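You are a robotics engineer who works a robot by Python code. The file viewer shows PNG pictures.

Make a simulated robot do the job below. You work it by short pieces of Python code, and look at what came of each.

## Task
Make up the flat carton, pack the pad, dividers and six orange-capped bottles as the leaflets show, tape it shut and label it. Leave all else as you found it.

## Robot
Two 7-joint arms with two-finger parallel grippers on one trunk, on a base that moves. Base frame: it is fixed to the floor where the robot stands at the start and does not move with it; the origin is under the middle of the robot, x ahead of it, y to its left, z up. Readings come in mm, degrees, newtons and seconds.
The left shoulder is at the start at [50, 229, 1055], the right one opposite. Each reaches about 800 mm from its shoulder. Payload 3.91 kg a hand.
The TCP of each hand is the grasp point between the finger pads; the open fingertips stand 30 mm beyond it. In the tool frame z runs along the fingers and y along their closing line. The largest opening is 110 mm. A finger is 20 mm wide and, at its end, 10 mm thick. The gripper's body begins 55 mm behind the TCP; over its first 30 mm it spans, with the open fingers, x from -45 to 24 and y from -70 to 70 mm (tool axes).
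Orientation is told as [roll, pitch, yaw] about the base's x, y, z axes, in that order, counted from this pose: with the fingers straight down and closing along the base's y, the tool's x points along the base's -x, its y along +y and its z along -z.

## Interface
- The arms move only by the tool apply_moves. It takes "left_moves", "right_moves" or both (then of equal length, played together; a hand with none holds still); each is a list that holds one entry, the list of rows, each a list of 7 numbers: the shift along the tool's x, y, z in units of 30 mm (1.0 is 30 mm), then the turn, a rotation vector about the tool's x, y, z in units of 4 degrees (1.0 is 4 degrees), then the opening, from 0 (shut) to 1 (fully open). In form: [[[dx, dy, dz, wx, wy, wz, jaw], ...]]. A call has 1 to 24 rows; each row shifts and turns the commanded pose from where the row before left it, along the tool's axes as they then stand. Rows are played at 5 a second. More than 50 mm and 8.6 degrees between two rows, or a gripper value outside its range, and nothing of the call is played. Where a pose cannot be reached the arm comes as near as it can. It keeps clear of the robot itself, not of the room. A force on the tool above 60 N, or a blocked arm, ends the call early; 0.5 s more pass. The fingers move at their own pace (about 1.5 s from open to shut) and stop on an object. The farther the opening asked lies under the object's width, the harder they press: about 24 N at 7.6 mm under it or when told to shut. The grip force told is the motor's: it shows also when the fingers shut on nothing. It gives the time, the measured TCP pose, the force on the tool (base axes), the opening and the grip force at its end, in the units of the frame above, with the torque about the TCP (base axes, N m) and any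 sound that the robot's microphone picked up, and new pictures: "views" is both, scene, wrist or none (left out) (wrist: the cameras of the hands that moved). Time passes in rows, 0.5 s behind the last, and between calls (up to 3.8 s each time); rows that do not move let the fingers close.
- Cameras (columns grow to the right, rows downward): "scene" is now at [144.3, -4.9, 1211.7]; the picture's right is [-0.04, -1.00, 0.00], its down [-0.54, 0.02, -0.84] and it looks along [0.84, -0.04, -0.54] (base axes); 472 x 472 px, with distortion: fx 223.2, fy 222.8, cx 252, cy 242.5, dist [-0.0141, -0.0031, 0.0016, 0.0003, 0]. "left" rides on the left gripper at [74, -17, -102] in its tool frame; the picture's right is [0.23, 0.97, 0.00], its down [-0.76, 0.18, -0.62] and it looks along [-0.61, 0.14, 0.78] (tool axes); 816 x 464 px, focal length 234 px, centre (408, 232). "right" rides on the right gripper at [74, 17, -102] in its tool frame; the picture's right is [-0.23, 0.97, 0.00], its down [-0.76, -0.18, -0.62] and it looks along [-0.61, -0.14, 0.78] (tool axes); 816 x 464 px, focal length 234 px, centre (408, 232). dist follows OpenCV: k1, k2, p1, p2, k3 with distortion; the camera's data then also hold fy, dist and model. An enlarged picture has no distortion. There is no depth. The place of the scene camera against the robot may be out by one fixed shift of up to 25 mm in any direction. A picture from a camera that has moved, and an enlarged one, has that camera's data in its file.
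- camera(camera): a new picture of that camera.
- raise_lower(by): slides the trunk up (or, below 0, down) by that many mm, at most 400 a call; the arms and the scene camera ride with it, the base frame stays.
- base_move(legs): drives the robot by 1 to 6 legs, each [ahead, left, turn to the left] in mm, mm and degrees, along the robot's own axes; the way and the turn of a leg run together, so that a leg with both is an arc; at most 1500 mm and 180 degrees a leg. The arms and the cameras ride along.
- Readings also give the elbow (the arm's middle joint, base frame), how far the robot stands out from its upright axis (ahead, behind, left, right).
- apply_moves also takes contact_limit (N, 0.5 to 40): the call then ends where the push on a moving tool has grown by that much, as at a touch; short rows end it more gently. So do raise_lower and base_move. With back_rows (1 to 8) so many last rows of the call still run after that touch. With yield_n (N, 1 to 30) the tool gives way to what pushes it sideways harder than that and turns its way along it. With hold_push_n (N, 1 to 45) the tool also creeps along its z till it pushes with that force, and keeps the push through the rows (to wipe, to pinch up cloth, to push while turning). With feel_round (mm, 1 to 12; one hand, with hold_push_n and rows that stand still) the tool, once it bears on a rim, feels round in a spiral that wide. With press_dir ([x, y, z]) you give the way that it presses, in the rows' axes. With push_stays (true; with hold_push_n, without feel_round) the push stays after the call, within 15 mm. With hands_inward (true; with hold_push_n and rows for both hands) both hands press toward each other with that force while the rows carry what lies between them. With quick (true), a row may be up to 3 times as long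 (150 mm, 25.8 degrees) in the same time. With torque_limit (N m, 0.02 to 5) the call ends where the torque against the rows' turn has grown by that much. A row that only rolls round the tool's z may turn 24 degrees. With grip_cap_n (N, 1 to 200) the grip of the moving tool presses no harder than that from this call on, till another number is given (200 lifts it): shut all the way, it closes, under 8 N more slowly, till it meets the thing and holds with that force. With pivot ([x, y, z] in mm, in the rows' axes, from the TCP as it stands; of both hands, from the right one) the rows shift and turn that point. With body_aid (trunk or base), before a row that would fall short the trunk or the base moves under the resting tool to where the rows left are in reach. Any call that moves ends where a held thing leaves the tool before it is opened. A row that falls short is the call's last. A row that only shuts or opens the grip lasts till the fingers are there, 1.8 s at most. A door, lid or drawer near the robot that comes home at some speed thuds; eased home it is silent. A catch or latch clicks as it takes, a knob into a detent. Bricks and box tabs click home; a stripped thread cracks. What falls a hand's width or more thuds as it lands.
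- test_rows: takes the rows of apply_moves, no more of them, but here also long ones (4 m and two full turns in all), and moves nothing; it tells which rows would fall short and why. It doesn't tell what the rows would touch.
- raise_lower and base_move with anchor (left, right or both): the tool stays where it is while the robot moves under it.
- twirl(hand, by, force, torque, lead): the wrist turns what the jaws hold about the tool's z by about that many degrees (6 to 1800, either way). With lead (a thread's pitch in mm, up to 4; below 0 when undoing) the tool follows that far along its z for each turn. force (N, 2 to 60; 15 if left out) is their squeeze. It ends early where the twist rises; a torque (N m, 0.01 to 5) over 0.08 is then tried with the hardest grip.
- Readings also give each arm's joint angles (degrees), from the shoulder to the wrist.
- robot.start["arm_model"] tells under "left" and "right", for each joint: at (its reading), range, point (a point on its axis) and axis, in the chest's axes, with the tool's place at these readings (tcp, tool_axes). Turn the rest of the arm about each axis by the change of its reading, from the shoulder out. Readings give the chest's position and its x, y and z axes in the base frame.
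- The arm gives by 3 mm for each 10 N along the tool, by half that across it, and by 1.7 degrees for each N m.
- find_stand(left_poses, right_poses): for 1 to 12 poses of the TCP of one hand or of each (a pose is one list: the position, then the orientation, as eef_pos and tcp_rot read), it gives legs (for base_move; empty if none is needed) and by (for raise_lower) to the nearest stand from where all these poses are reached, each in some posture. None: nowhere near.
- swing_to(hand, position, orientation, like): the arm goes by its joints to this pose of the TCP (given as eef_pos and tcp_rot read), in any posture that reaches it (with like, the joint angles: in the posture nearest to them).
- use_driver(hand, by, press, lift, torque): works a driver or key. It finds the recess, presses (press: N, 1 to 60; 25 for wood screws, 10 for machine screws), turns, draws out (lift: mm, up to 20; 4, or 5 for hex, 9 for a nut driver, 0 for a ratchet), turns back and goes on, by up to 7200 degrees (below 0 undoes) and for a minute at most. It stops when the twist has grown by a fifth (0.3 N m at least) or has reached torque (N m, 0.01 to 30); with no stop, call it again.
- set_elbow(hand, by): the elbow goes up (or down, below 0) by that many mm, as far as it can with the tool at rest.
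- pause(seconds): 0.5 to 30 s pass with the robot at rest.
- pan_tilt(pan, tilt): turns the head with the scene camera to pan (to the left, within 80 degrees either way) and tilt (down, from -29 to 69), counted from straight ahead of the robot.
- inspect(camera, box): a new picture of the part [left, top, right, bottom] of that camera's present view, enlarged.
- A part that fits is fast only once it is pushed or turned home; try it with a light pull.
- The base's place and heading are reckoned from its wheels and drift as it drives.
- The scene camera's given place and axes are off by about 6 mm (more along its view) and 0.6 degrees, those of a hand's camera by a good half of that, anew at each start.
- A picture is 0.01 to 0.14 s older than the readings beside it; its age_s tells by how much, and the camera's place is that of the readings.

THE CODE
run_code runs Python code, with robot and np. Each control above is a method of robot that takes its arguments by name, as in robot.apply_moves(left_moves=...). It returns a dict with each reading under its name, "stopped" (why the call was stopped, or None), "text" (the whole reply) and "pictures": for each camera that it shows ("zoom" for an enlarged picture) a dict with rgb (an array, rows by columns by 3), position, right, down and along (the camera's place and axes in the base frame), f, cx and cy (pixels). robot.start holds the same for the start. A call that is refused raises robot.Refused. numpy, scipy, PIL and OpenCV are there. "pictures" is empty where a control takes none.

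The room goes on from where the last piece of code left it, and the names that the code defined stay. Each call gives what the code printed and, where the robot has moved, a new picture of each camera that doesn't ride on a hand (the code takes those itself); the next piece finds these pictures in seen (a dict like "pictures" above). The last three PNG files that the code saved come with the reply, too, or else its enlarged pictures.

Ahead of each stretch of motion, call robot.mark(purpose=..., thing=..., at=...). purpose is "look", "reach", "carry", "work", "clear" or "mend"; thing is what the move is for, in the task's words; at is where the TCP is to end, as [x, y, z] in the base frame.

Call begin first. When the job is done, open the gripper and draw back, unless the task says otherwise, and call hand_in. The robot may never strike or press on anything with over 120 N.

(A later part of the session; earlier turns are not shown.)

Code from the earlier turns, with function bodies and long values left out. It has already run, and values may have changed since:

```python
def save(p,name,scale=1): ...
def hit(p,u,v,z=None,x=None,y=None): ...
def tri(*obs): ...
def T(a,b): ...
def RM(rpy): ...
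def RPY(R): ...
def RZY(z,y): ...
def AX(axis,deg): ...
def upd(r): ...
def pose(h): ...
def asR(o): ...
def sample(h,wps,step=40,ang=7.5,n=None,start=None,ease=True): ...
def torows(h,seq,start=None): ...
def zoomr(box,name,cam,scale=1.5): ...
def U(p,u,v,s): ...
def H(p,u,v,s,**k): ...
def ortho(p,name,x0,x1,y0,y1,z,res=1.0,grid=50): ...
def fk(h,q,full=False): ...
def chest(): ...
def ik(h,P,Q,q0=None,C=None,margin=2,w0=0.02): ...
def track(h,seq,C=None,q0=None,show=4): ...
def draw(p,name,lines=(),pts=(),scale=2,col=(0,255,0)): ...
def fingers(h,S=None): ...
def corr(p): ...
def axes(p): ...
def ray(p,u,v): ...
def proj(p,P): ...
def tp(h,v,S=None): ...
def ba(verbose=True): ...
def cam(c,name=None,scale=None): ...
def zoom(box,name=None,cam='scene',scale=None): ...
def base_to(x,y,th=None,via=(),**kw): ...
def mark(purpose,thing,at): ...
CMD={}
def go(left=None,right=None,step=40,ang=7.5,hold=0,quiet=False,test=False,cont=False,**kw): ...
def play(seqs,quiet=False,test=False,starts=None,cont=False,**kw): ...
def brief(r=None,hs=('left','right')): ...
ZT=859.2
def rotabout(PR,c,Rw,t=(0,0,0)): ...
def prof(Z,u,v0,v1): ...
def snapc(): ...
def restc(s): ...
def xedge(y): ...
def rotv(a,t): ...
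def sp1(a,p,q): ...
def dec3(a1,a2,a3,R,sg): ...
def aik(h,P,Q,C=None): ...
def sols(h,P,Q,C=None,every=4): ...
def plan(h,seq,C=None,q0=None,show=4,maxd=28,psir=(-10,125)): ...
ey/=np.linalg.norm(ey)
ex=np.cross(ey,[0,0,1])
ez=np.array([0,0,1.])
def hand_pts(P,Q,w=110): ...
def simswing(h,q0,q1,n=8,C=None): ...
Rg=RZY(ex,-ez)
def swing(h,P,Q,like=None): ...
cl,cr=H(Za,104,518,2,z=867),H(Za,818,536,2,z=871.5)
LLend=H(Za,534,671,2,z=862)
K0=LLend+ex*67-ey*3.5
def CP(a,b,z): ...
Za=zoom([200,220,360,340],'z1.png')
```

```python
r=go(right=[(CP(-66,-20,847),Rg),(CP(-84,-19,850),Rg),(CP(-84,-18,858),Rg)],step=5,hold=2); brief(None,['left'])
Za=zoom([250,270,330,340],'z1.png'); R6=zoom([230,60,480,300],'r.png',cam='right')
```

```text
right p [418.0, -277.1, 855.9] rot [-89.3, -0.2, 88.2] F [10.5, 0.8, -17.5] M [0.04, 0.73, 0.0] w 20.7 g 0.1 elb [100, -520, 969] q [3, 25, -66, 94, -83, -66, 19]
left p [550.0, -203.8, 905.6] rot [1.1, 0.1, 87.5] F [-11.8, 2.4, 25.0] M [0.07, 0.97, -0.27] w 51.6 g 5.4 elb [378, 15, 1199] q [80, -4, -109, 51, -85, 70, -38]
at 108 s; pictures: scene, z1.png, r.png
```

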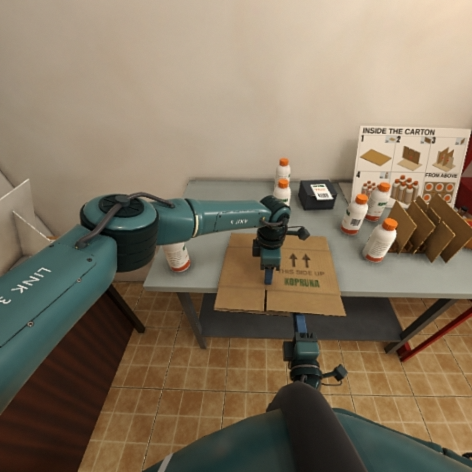

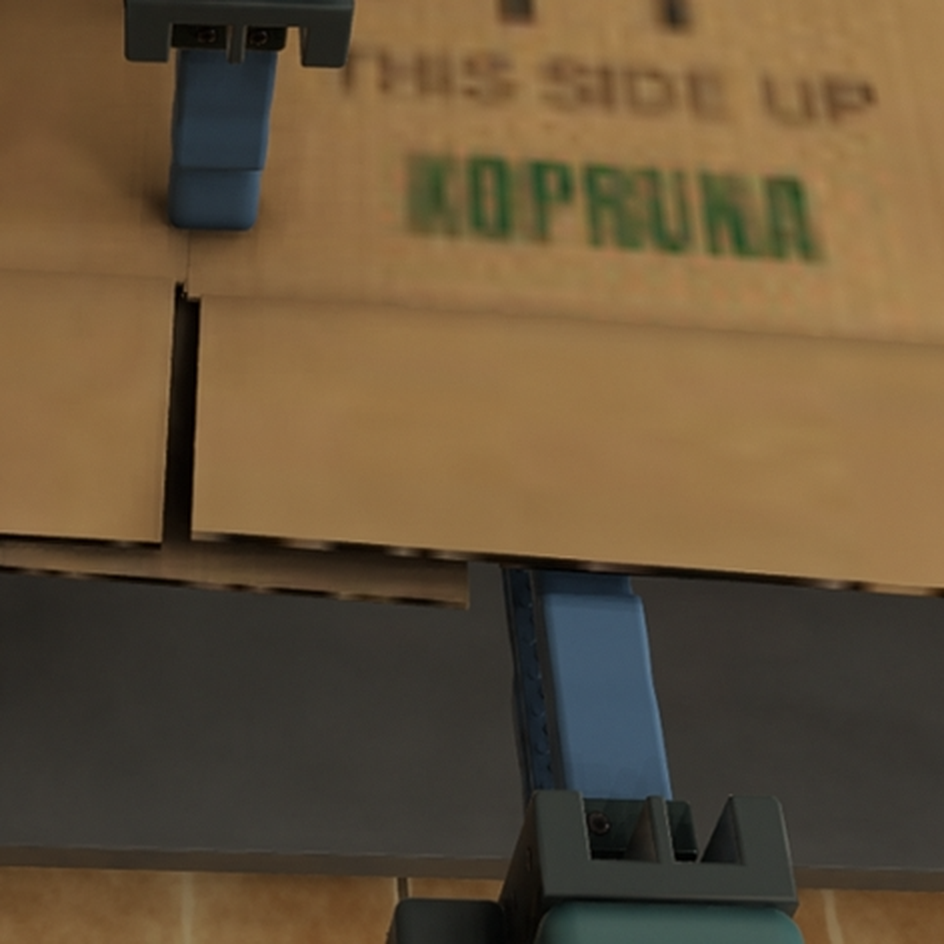

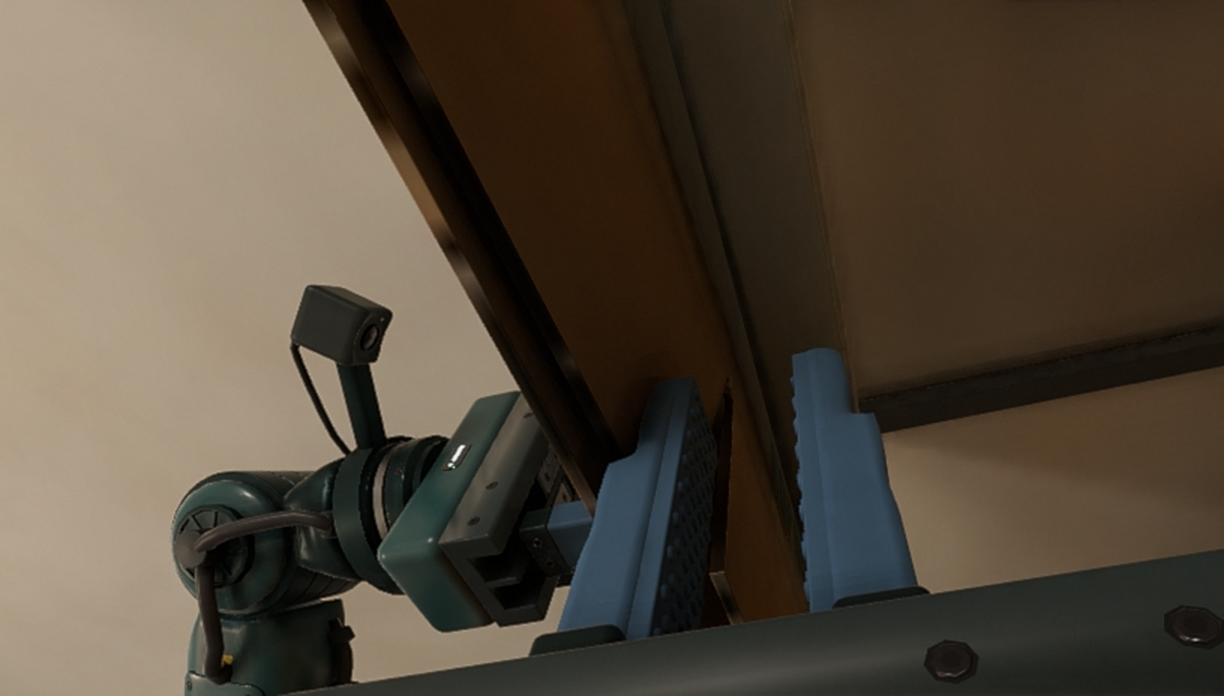

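```python
print('LL corner top',tri(U(Za,467,602,2),U(R6,711,573,1.5)),'bottom',tri(U(Za,466,608,2),U(R6,723,571,1.5)))
print('finger underside tip',tp('right',(0,-10.3,30)),'top',tp('right',(0,-20.3,30)))
Zb=zoom([200,220,360,340],'z1.png'); R7=zoom([150,0,600,260],'r.png',cam='right')
```

```text
LL corner top (array([ 423.7, -251.2,  870.9]), [0.0, 0.0]) bottom (array([ 423.7, -251.3,  868.3]), [0.0, 0.0])
finger underside tip [ 448.1 -278.1  865.8] top [ 448.2 -278.1  875.8]
at 108 s; pictures: z1.png, r.png
```

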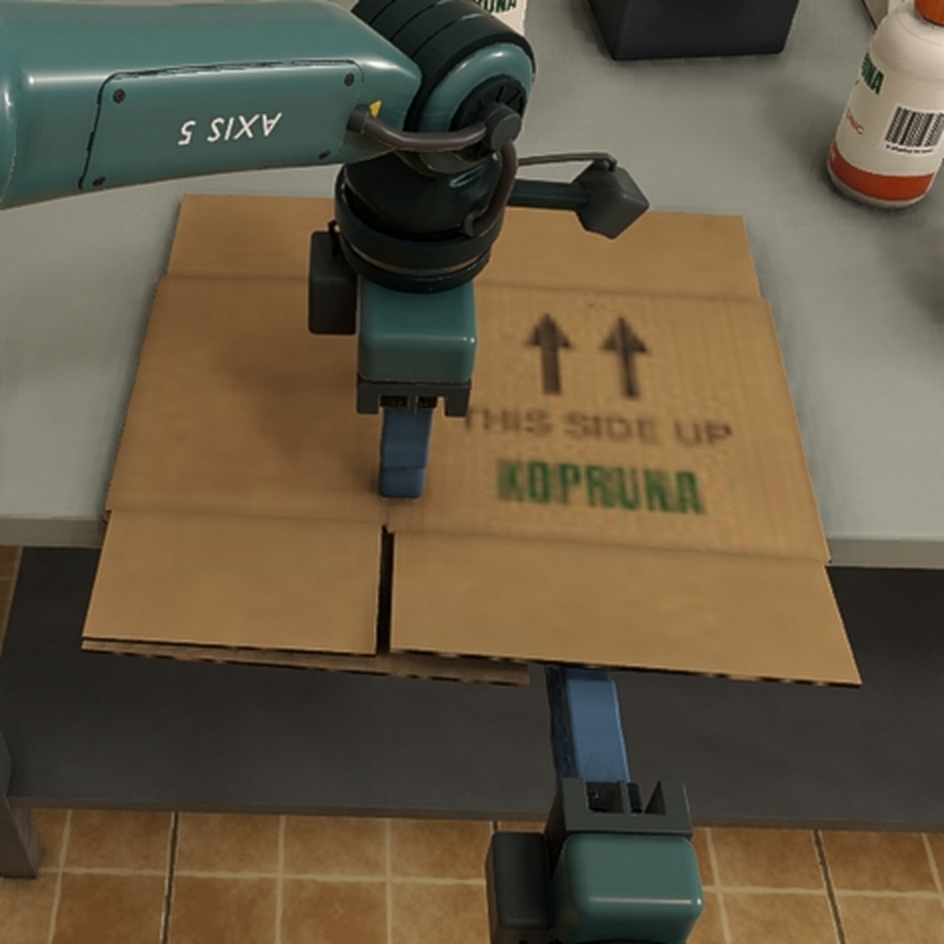

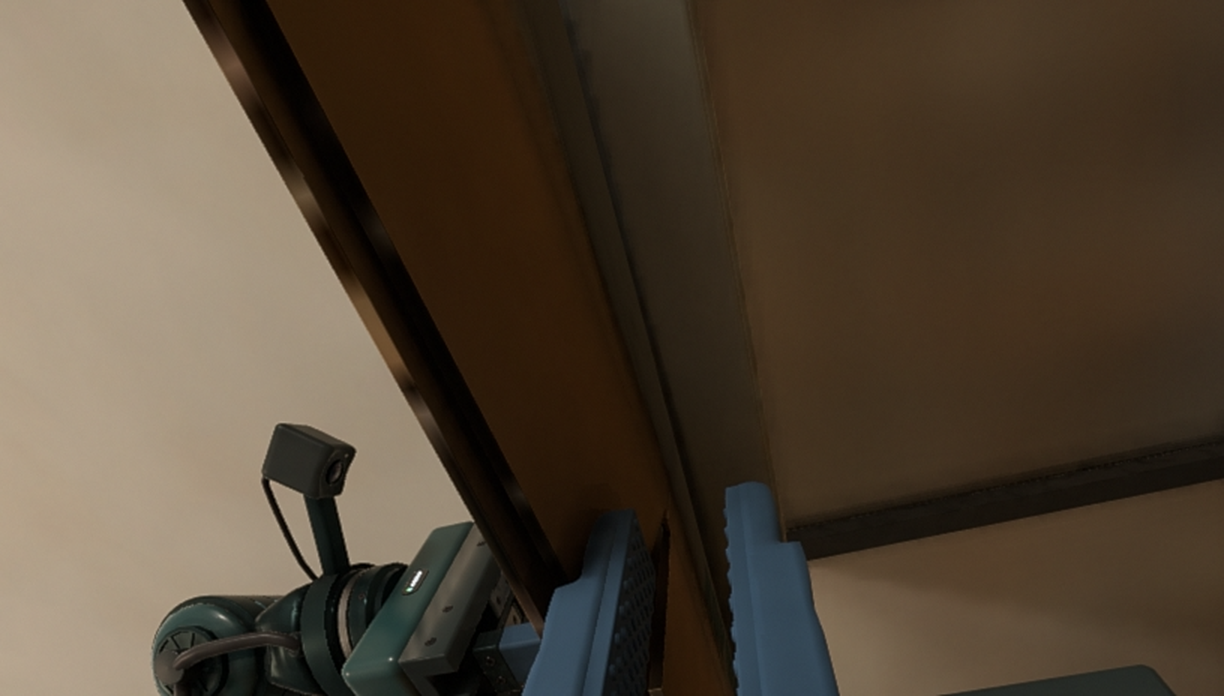

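```python
mark('mend','bottom flap of the carton',[385,-215,858])
r=go(left=[(CMD['left'][0]+[0,0,3],CMD['left'][1])],right=[(CP(-84,-18,832),Rg)],step=6,cont=True,quiet=True)
r=go(right=[([378,-270,835],Rg),([372,-235,856],Rg)],step=20); brief(None,['left'])
Zb=zoom([200,220,360,340],'z1.png'); R7=zoom([200,60,620,300],'r.png',cam='right')
```

```text
right p [371.7, -235.3, 855.8] rot [-89.9, 0.2, 88.2] F [-0.9, -0.8, 0.4] M [-0.01, -0.01, 0.01] w 24.0 g 0.1 elb [134, -502, 969] q [11, 22, -84, 93, -79, -82, 18]
left p [553.1, -203.8, 902.1] rot [-0.1, 0.2, 88.1] F [-1.8, -1.8, 9.4] M [-0.02, 0.28, 0.01] w 49.7 g 0.9 elb [380, 15, 1197] q [80, -4, -110, 51, -86, 69, -36]
at 112 s; pictures: scene, z1.png, r.png
```

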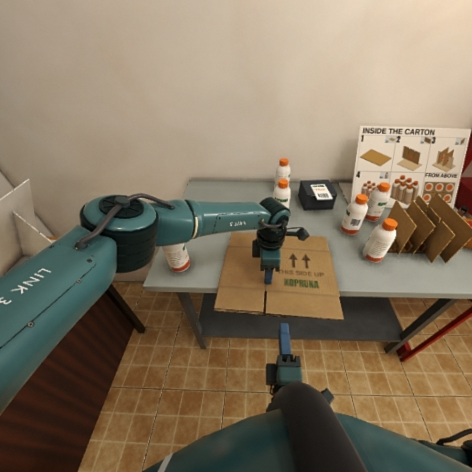

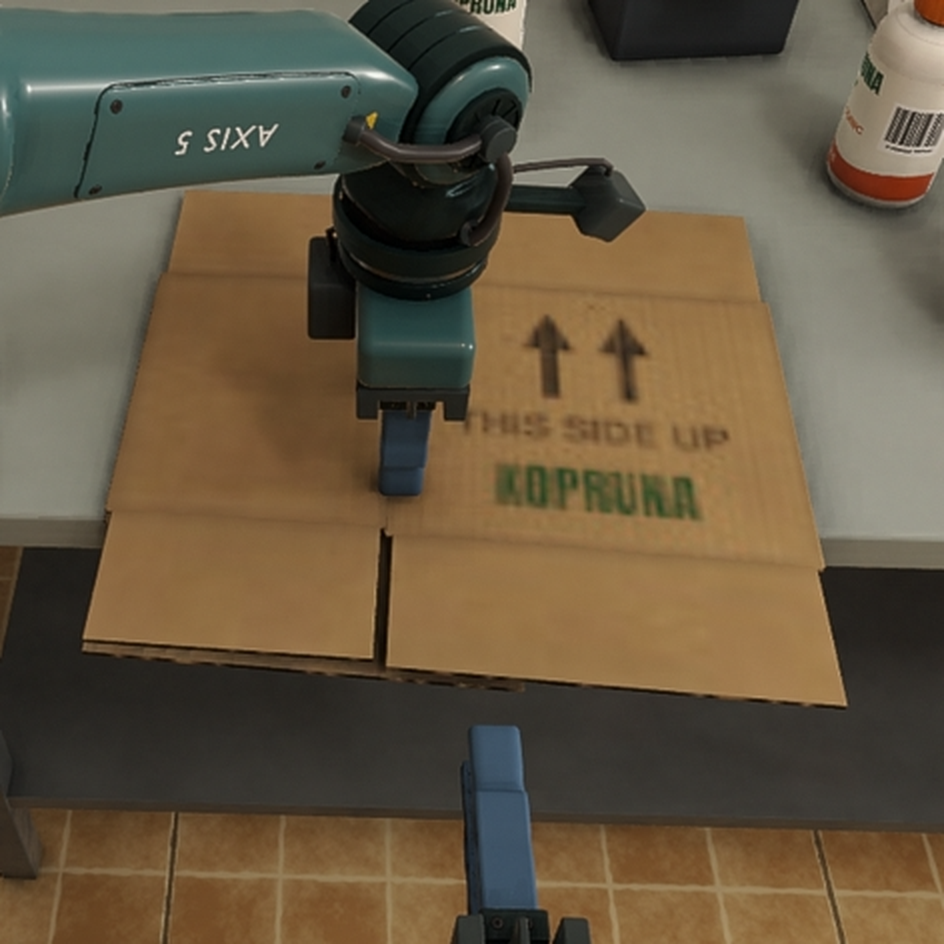

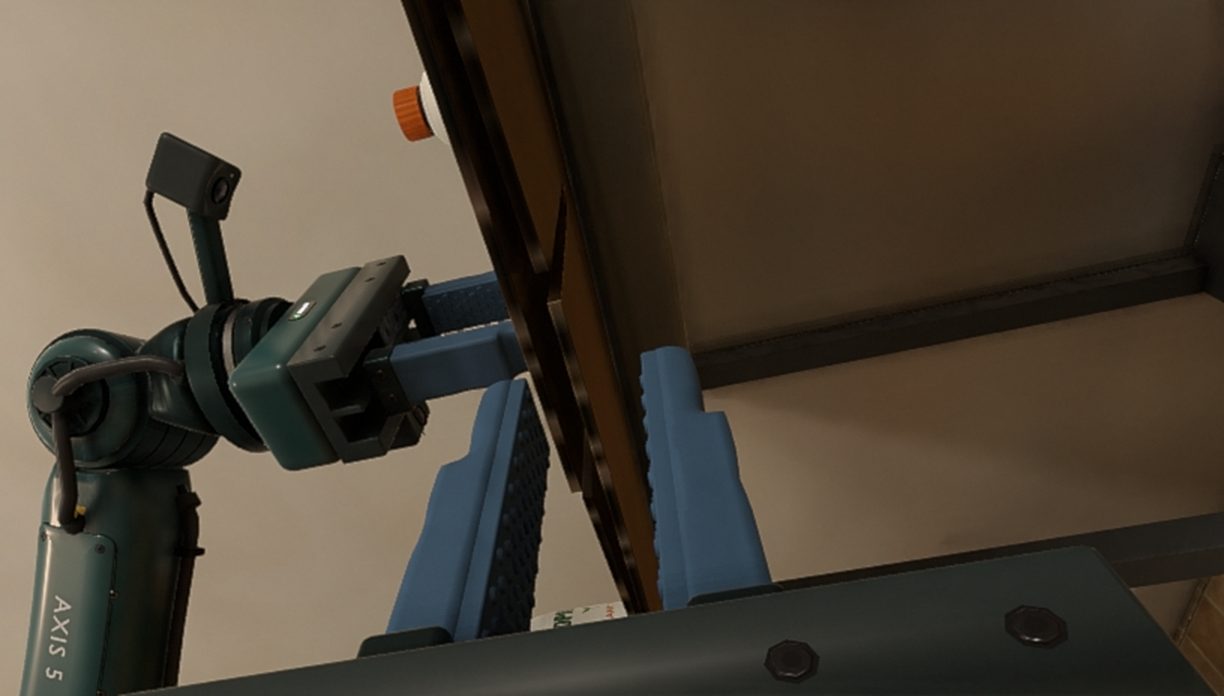

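```python
Zb=zoom([245,305,305,345],'z1.png'); R7=zoom([340,130,460,270],'r.png',cam='right')
```

```text
at 112 s; pictures: z1.png, r.png
```

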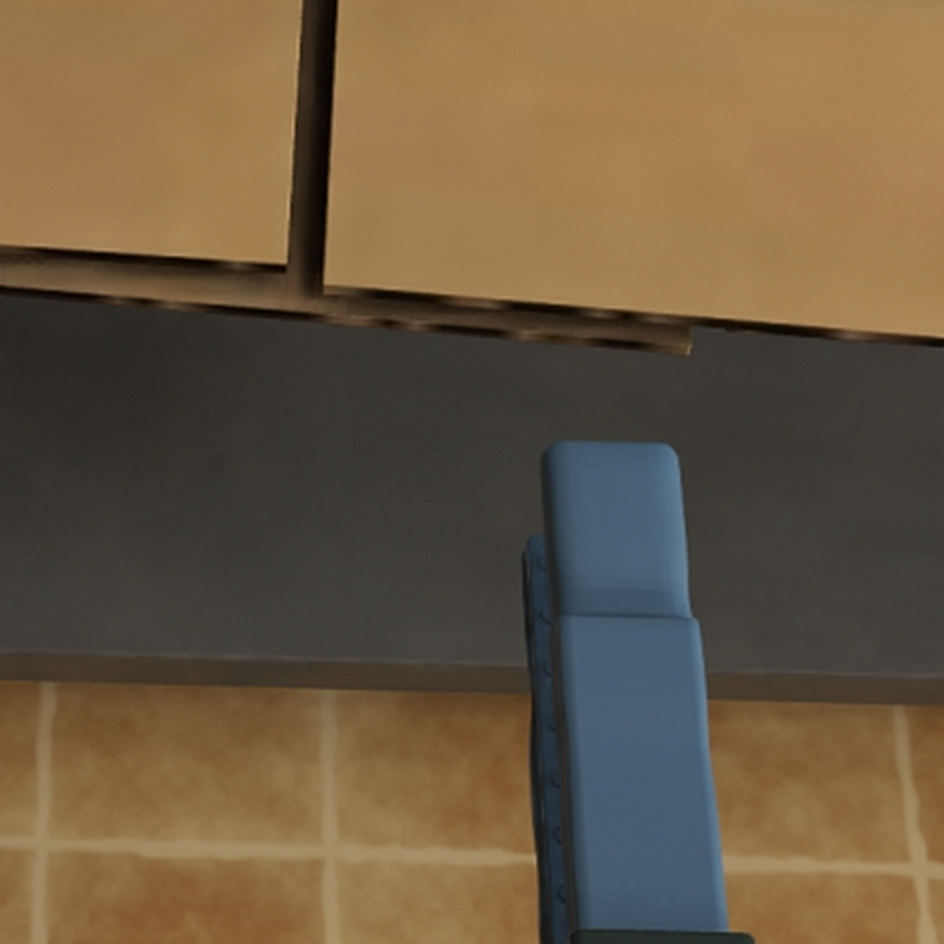

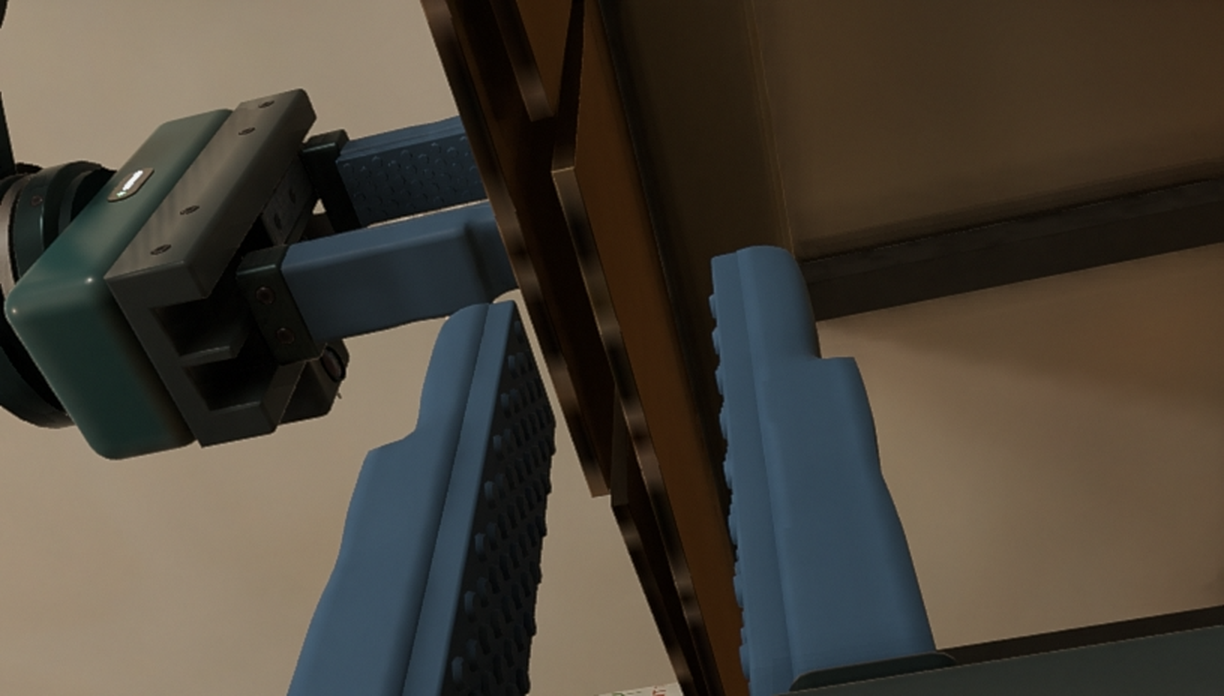

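```python
pLL=tri(U(Zb,690,346,2),U(R7,554,171,1.5)); pUL=tri(U(Zb,324,284,2),U(R7,591,497,1.5)); pUS=tri(U(Zb,287,263,2),U(R7,612,506,1.5))
print(pLL,pUL,pUS)
a=H(Zb,0,287,2,z=pLL[0][2]); print(a, np.degrees(np.arctan2(*(a-pLL[0])[[0,1]])))
a2=H(Zb,0,245,2,z=pUS[0][2]-1.5); print(a2)
Zw=zoom([200,220,360,340]); b=H(Zw,83,652,2,z=pLL[0][2]); print(b,np.degrees(np.arctan2(*(b-pLL[0])[[0,1]])))
```

```text
(array([ 424.4, -249.3,  863.9]), [1.3, 1.3]) (array([ 430. , -190.3,  873.8]), [1.3, 1.3]) (array([ 434.6, -184.5,  871.7]), [1.4, 1.4])
[ 435.7 -139.1  863.9] 5.852986806414115
[ 439.8 -139.2  870.2]
[443.4 -59.  863.9] 5.705675362742079
at 112 s; pictures: 165_zoom.png
```

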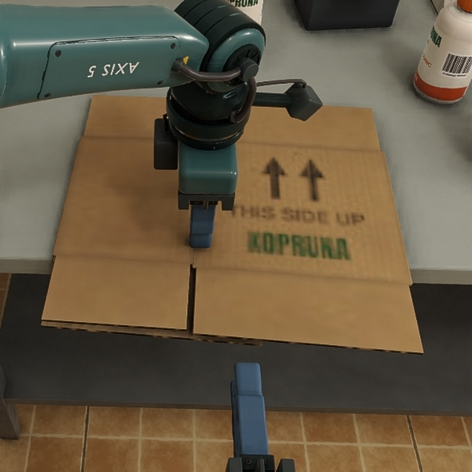

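```python
th=np.radians(-5.8); ex=np.array([np.cos(th),np.sin(th),0]); ey=np.cross(ez,ex); Rg=RZY(ex,-ez)
K0=pLL[0]+ex*67-ey*3.5; K0[2]=ZT+3.5; print(K0)
mark('reach','bottom flap of the carton',CP(-93,86,855))
go(right=[(CP(-103,86,855.2),Rg)],step=20)
r=go(right=[(CP(-92.3,86,855.2),Rg)],step=1.5,contact_limit=3,cont=True)
Zb=zoom([230,300,290,345],'z1.png'); R7=zoom([340,130,460,270],'r.png',cam='right')
```

```text
[ 490.7 -259.6  862.7]
right p [396.6, -162.8, 855.1] rot [-90.0, 0.0, 84.3] F [0.8, -0.4, -0.5] M [-0.02, -0.01, 0.05] w 24.0 g 0.1 elb [148, -420, 954] q [13, 7, -83, 80, -77, -84, 16]
right p [406.0, -165.1, 855.5] rot [-90.0, -0.1, 84.3] F [0.1, -0.7, -0.4] M [0.01, -0.01, 0.03] w 23.9 g 0.1 elb [148, -420, 952] q [14, 7, -82, 79, -77, -83, 16]
at 115 s; pictures: scene, z1.png, r.png
```

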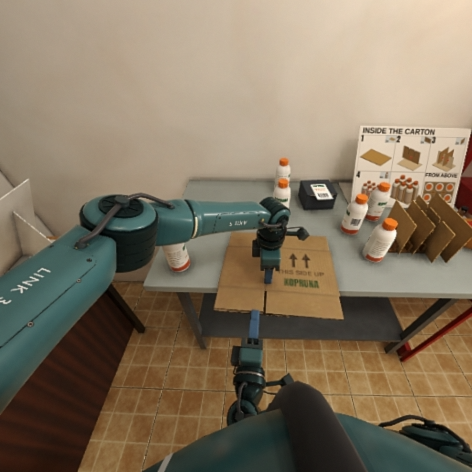

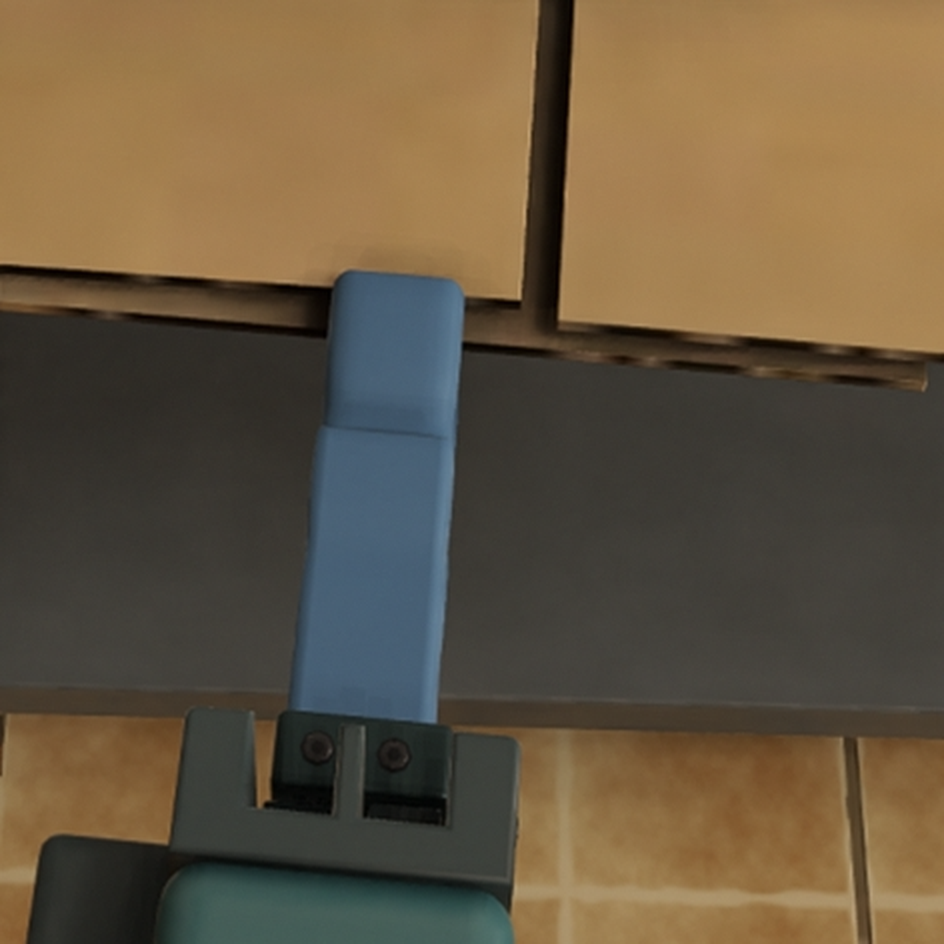

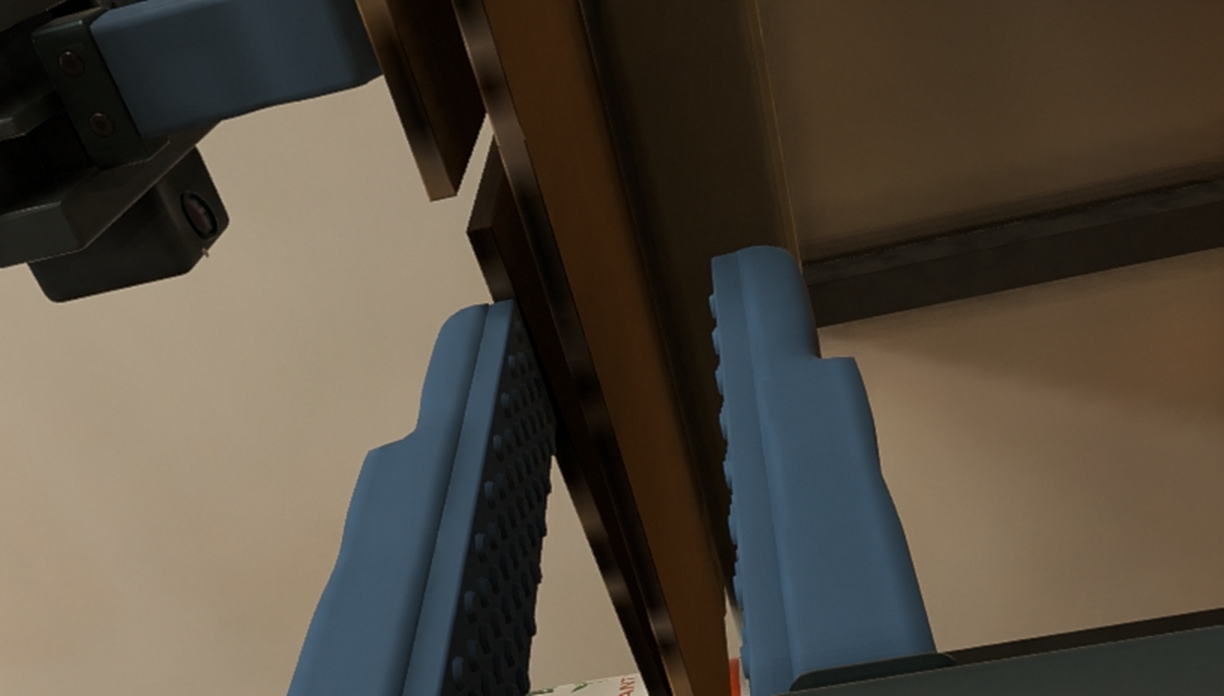

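```python
mark('work','bottom flap of the carton',CP(-92,86,840))
r=go(right=[(CMD['right'][0]+[0,0,-15],Rg)],step=3,cont=True,contact_limit=8,hold=2); brief(None,['left'])
Zb=zoom([230,300,290,345],'z1.png'); R7=zoom([340,130,460,270],'r.png',cam='right')
```

```text
right p [407.5, -163.9, 843.2] rot [-90.4, -0.2, 84.2] F [-0.4, -0.5, 4.0] M [0.0, -0.15, 0.04] w 25.0 g 1.5 elb [150, -411, 953] q [14, 6, -82, 75, -78, -83, 19]
left p [552.3, -203.7, 902.3] rot [-0.2, 0.1, 88.1] F [-0.3, -0.8, 9.4] M [0.0, 0.21, -0.01] w 49.4 g 0.8 elb [376, 15, 1195] q [80, -3, -110, 51, -86, 69, -36]
at 117 s; pictures: scene, z1.png, r.png
```

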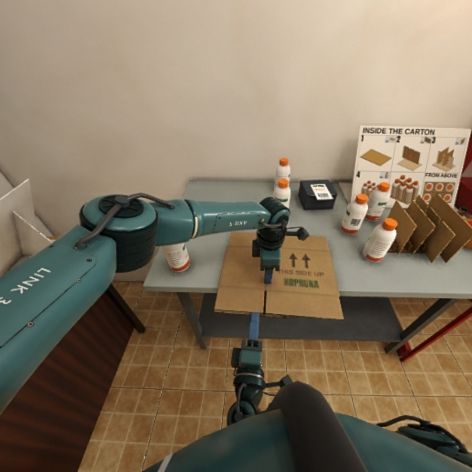

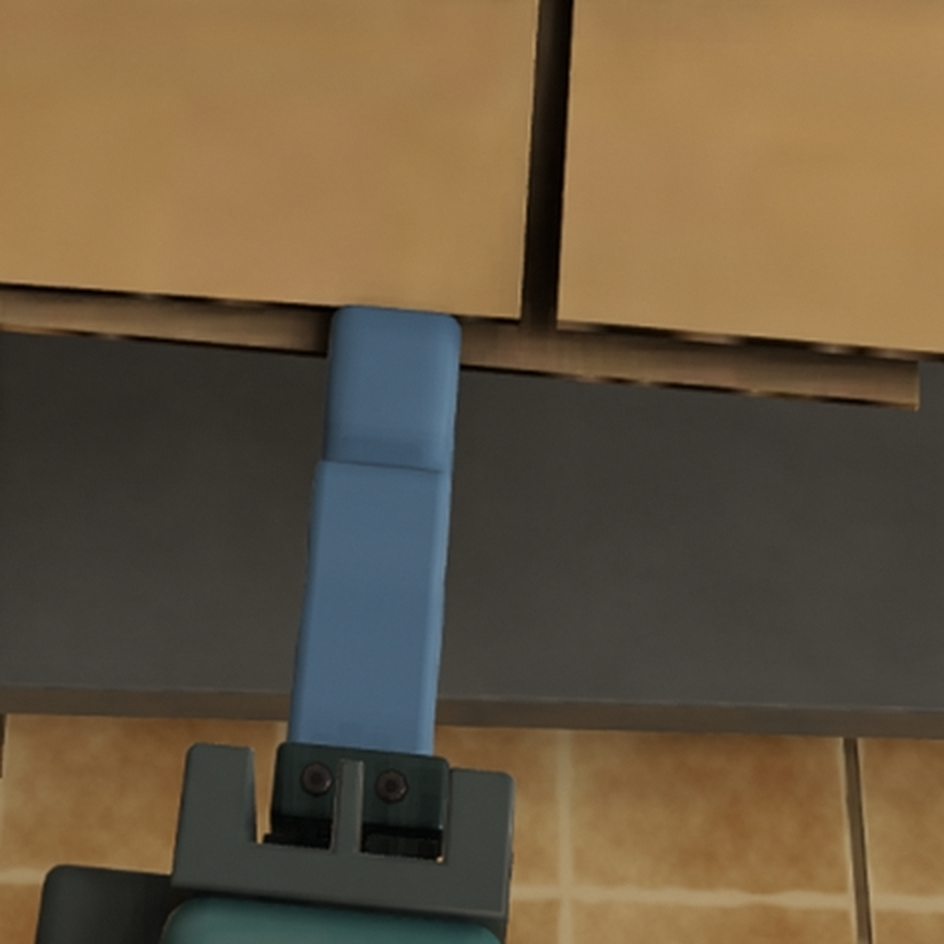

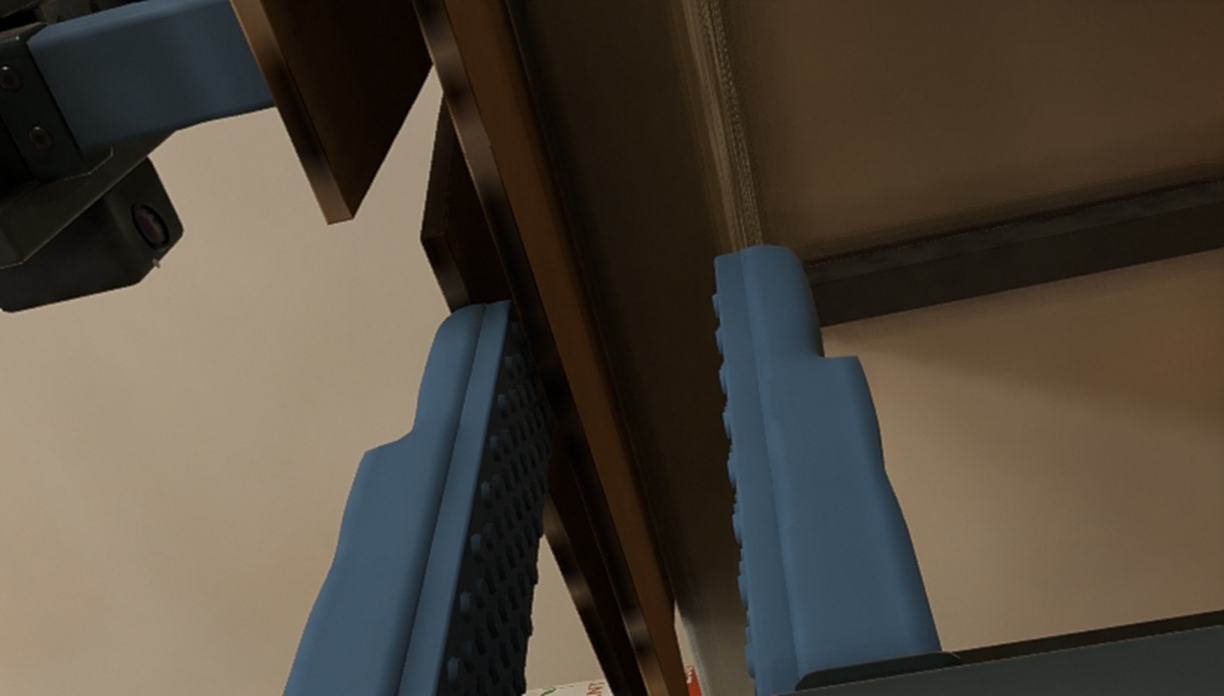

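```python
r=go(right=[(CMD['right'][0]-ex*1.5+[0,0,-1],Rg),(CMD['right'][0]-ex*1.2+[0,0,-5],Rg)],step=2,cont=True,hold=3)
Zb=zoom([230,300,290,345],'z1.png'); R7=zoom([340,130,460,270],'r.png',cam='right')
```

```text
right p [408.1, -163.4, 837.6] rot [-90.4, -0.2, 84.2] F [2.1, -0.3, 3.9] M [-0.03, -0.11, -0.02] w 25.1 g 1.6 elb [150, -415, 955] q [14, 6, -82, 74, -78, -83, 20]
at 118 s; pictures: scene, z1.png, r.png
```

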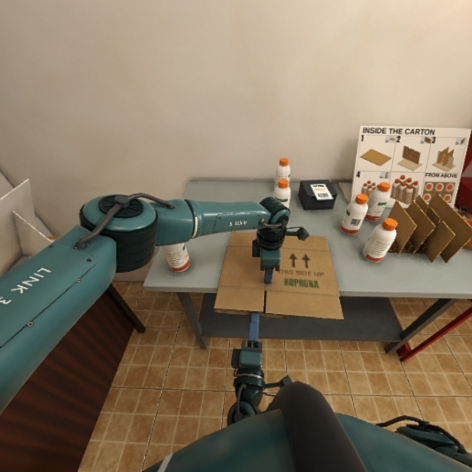

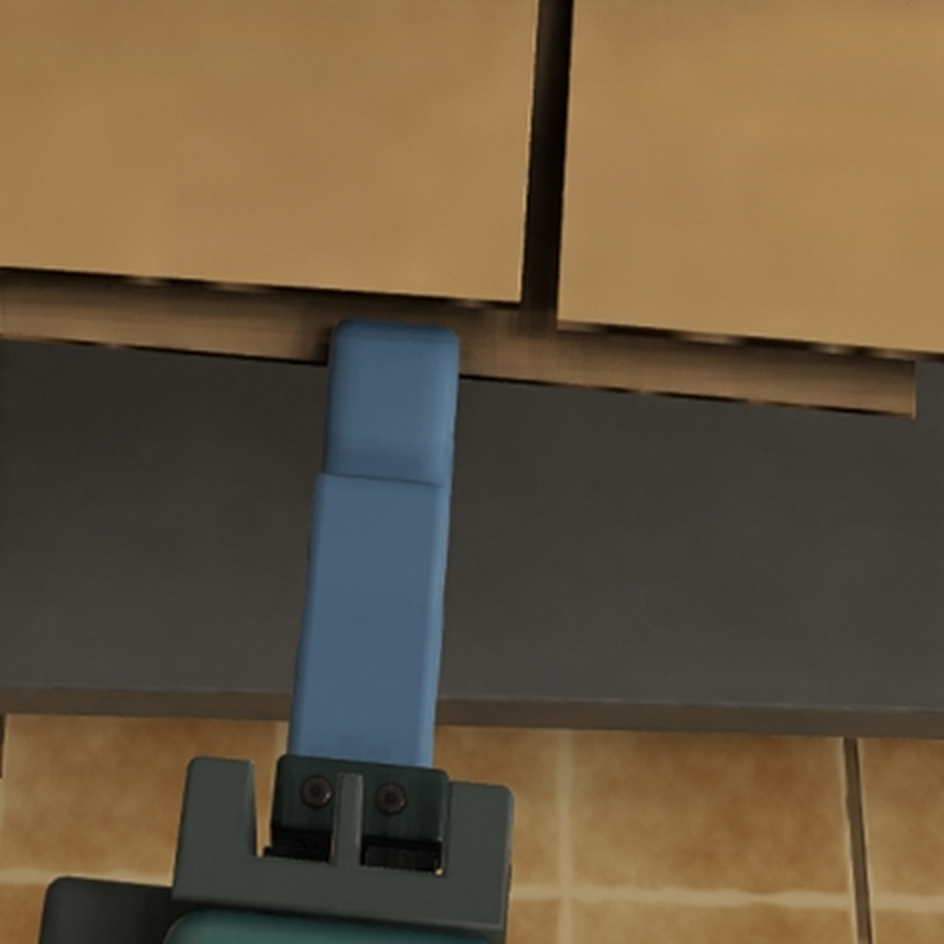

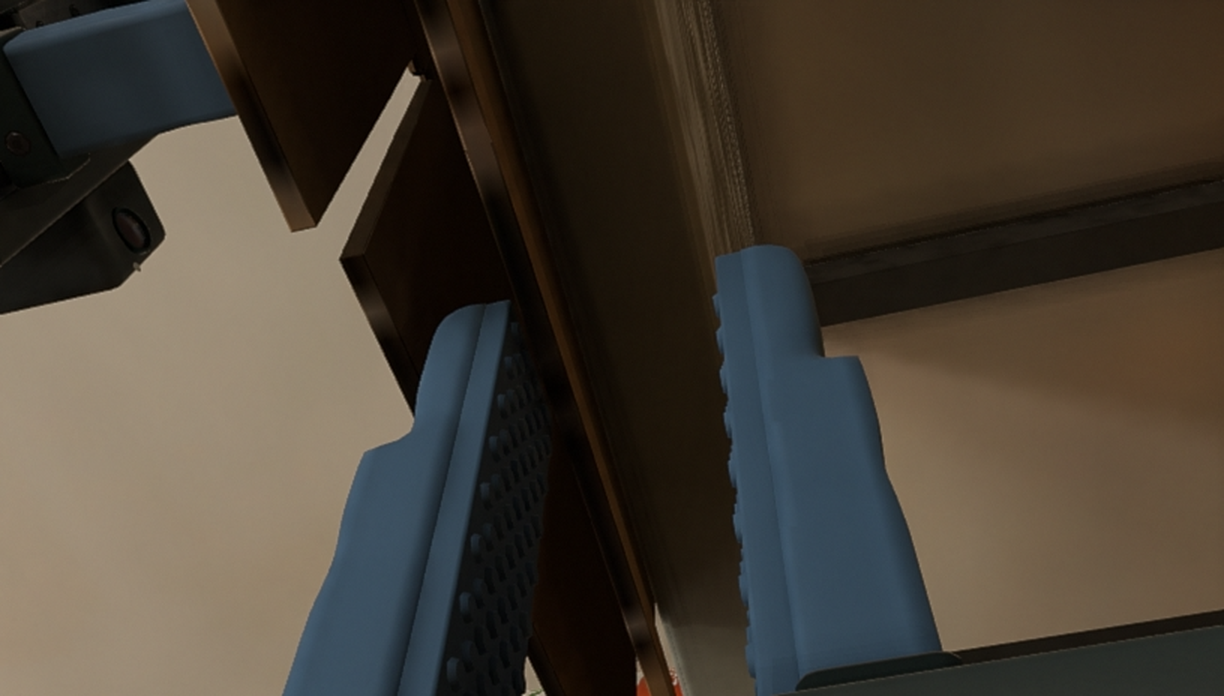

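```python
def flap_pose(fa,al,d,b,w=24):
    fa,al=np.radians(fa),np.radians(al); z=ex*np.cos(al)+ez*np.sin(al); y=ex*np.sin(al)-ez*np.cos(al)
    E=CP(-67*np.cos(fa),b,862.5-67*np.sin(fa)); return (E+z*(d-30)+y*w/2,RZY(z,y))
mark('reach','bottom flap of the carton',flap_pose(17,18,45,36)[0])
go(left=[(CMD['left'][0]+[0,0,-2],CMD['left'][1])],right=[flap_pose(15,8,12,80)],step=6,ang=3,cont=True,quiet=True)
r=go(right=[flap_pose(17,18,22,45),flap_pose(18,19,45,36)],step=7,ang=3,cont=True,hold=1); brief(None,['left'])
Zb=zoom([200,220,360,340],'z1.png'); R7=zoom([250,60,560,300],'r.png',cam='right')
```

```text
right p [448.8, -217.0, 835.8] rot [-109.2, -0.3, 84.2] F [-4.1, 1.2, 4.4] M [-0.03, -0.02, 0.02] w 25.0 g 2.0 elb [177, -416, 962] q [19, 6, -84, 56, -90, -89, 38]
left p [556.7, -204.1, 902.5] rot [-0.7, 0.2, 88.4] F [2.8, -1.7, 13.3] M [-0.03, 0.09, 0.12] w 48.4 g 0.1 elb [378, 16, 1194] q [80, -4, -110, 51, -86, 69, -36]
at 122 s; pictures: scene, z1.png, r.png
```

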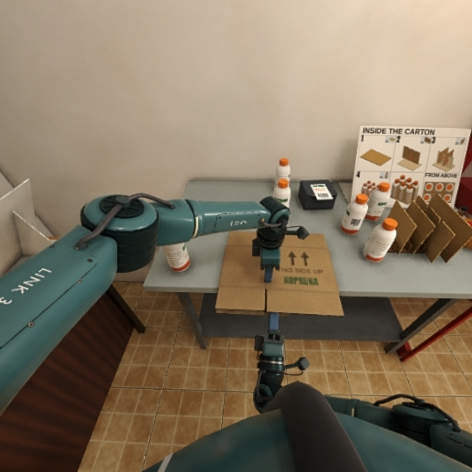

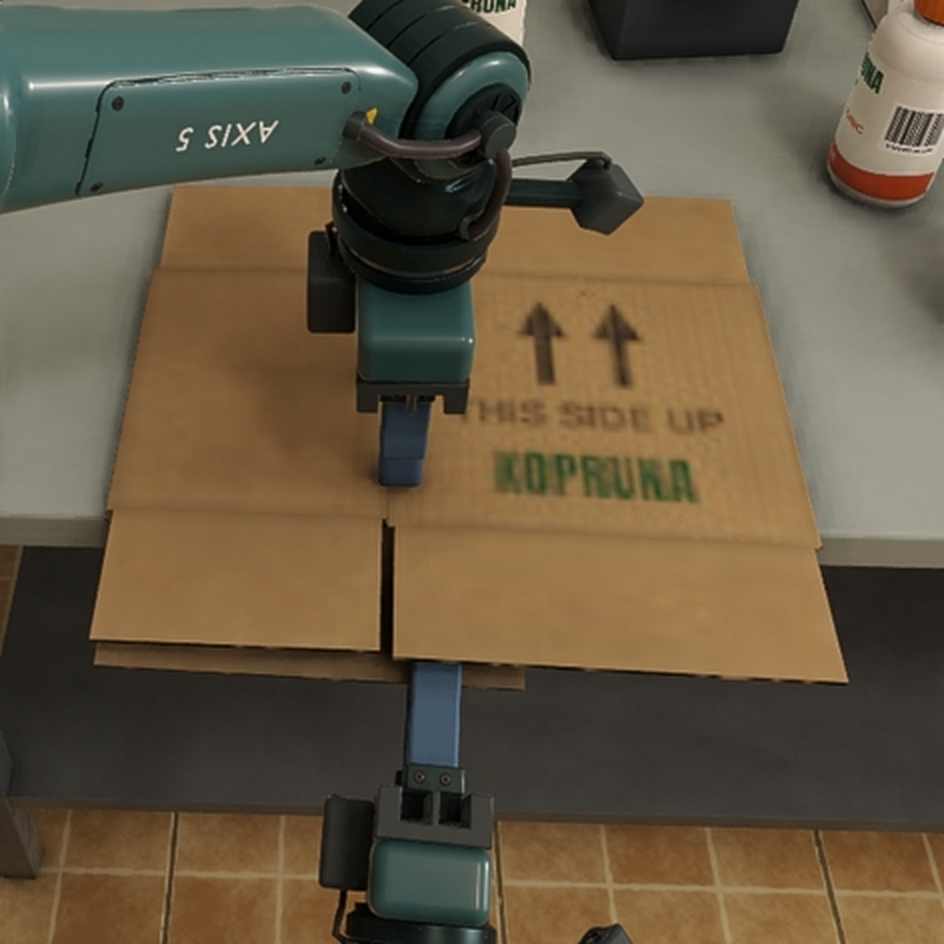

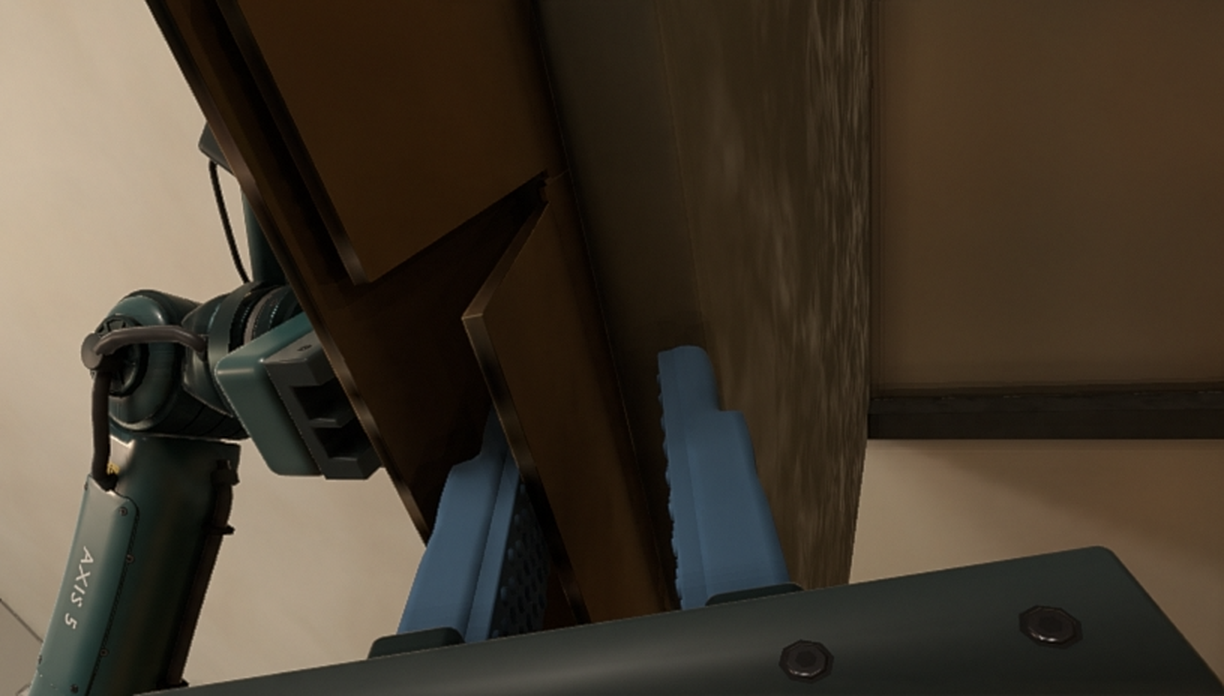

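```python
p,R=pose('right')
r=go(right=[(p-R[:,1]*5+R[:,2]*2,R,0.10),(p-R[:,1]*10.5+R[:,2]*3,R,0.0)],step=4,hold=2)
Zb=zoom([200,220,360,340],'z1.png'); R7=zoom([250,60,560,300],'r.png',cam='right')
```

```text
right p [446.3, -216.7, 844.0] rot [-108.1, -0.3, 84.6] F [-3.4, 1.0, -0.1] M [0.08, 0.38, 0.09] w 3.0 g 23.7 elb [174, -423, 960] q [19, 8, -84, 61, -89, -88, 36]
at 123 s; pictures: scene, z1.png, r.png
```

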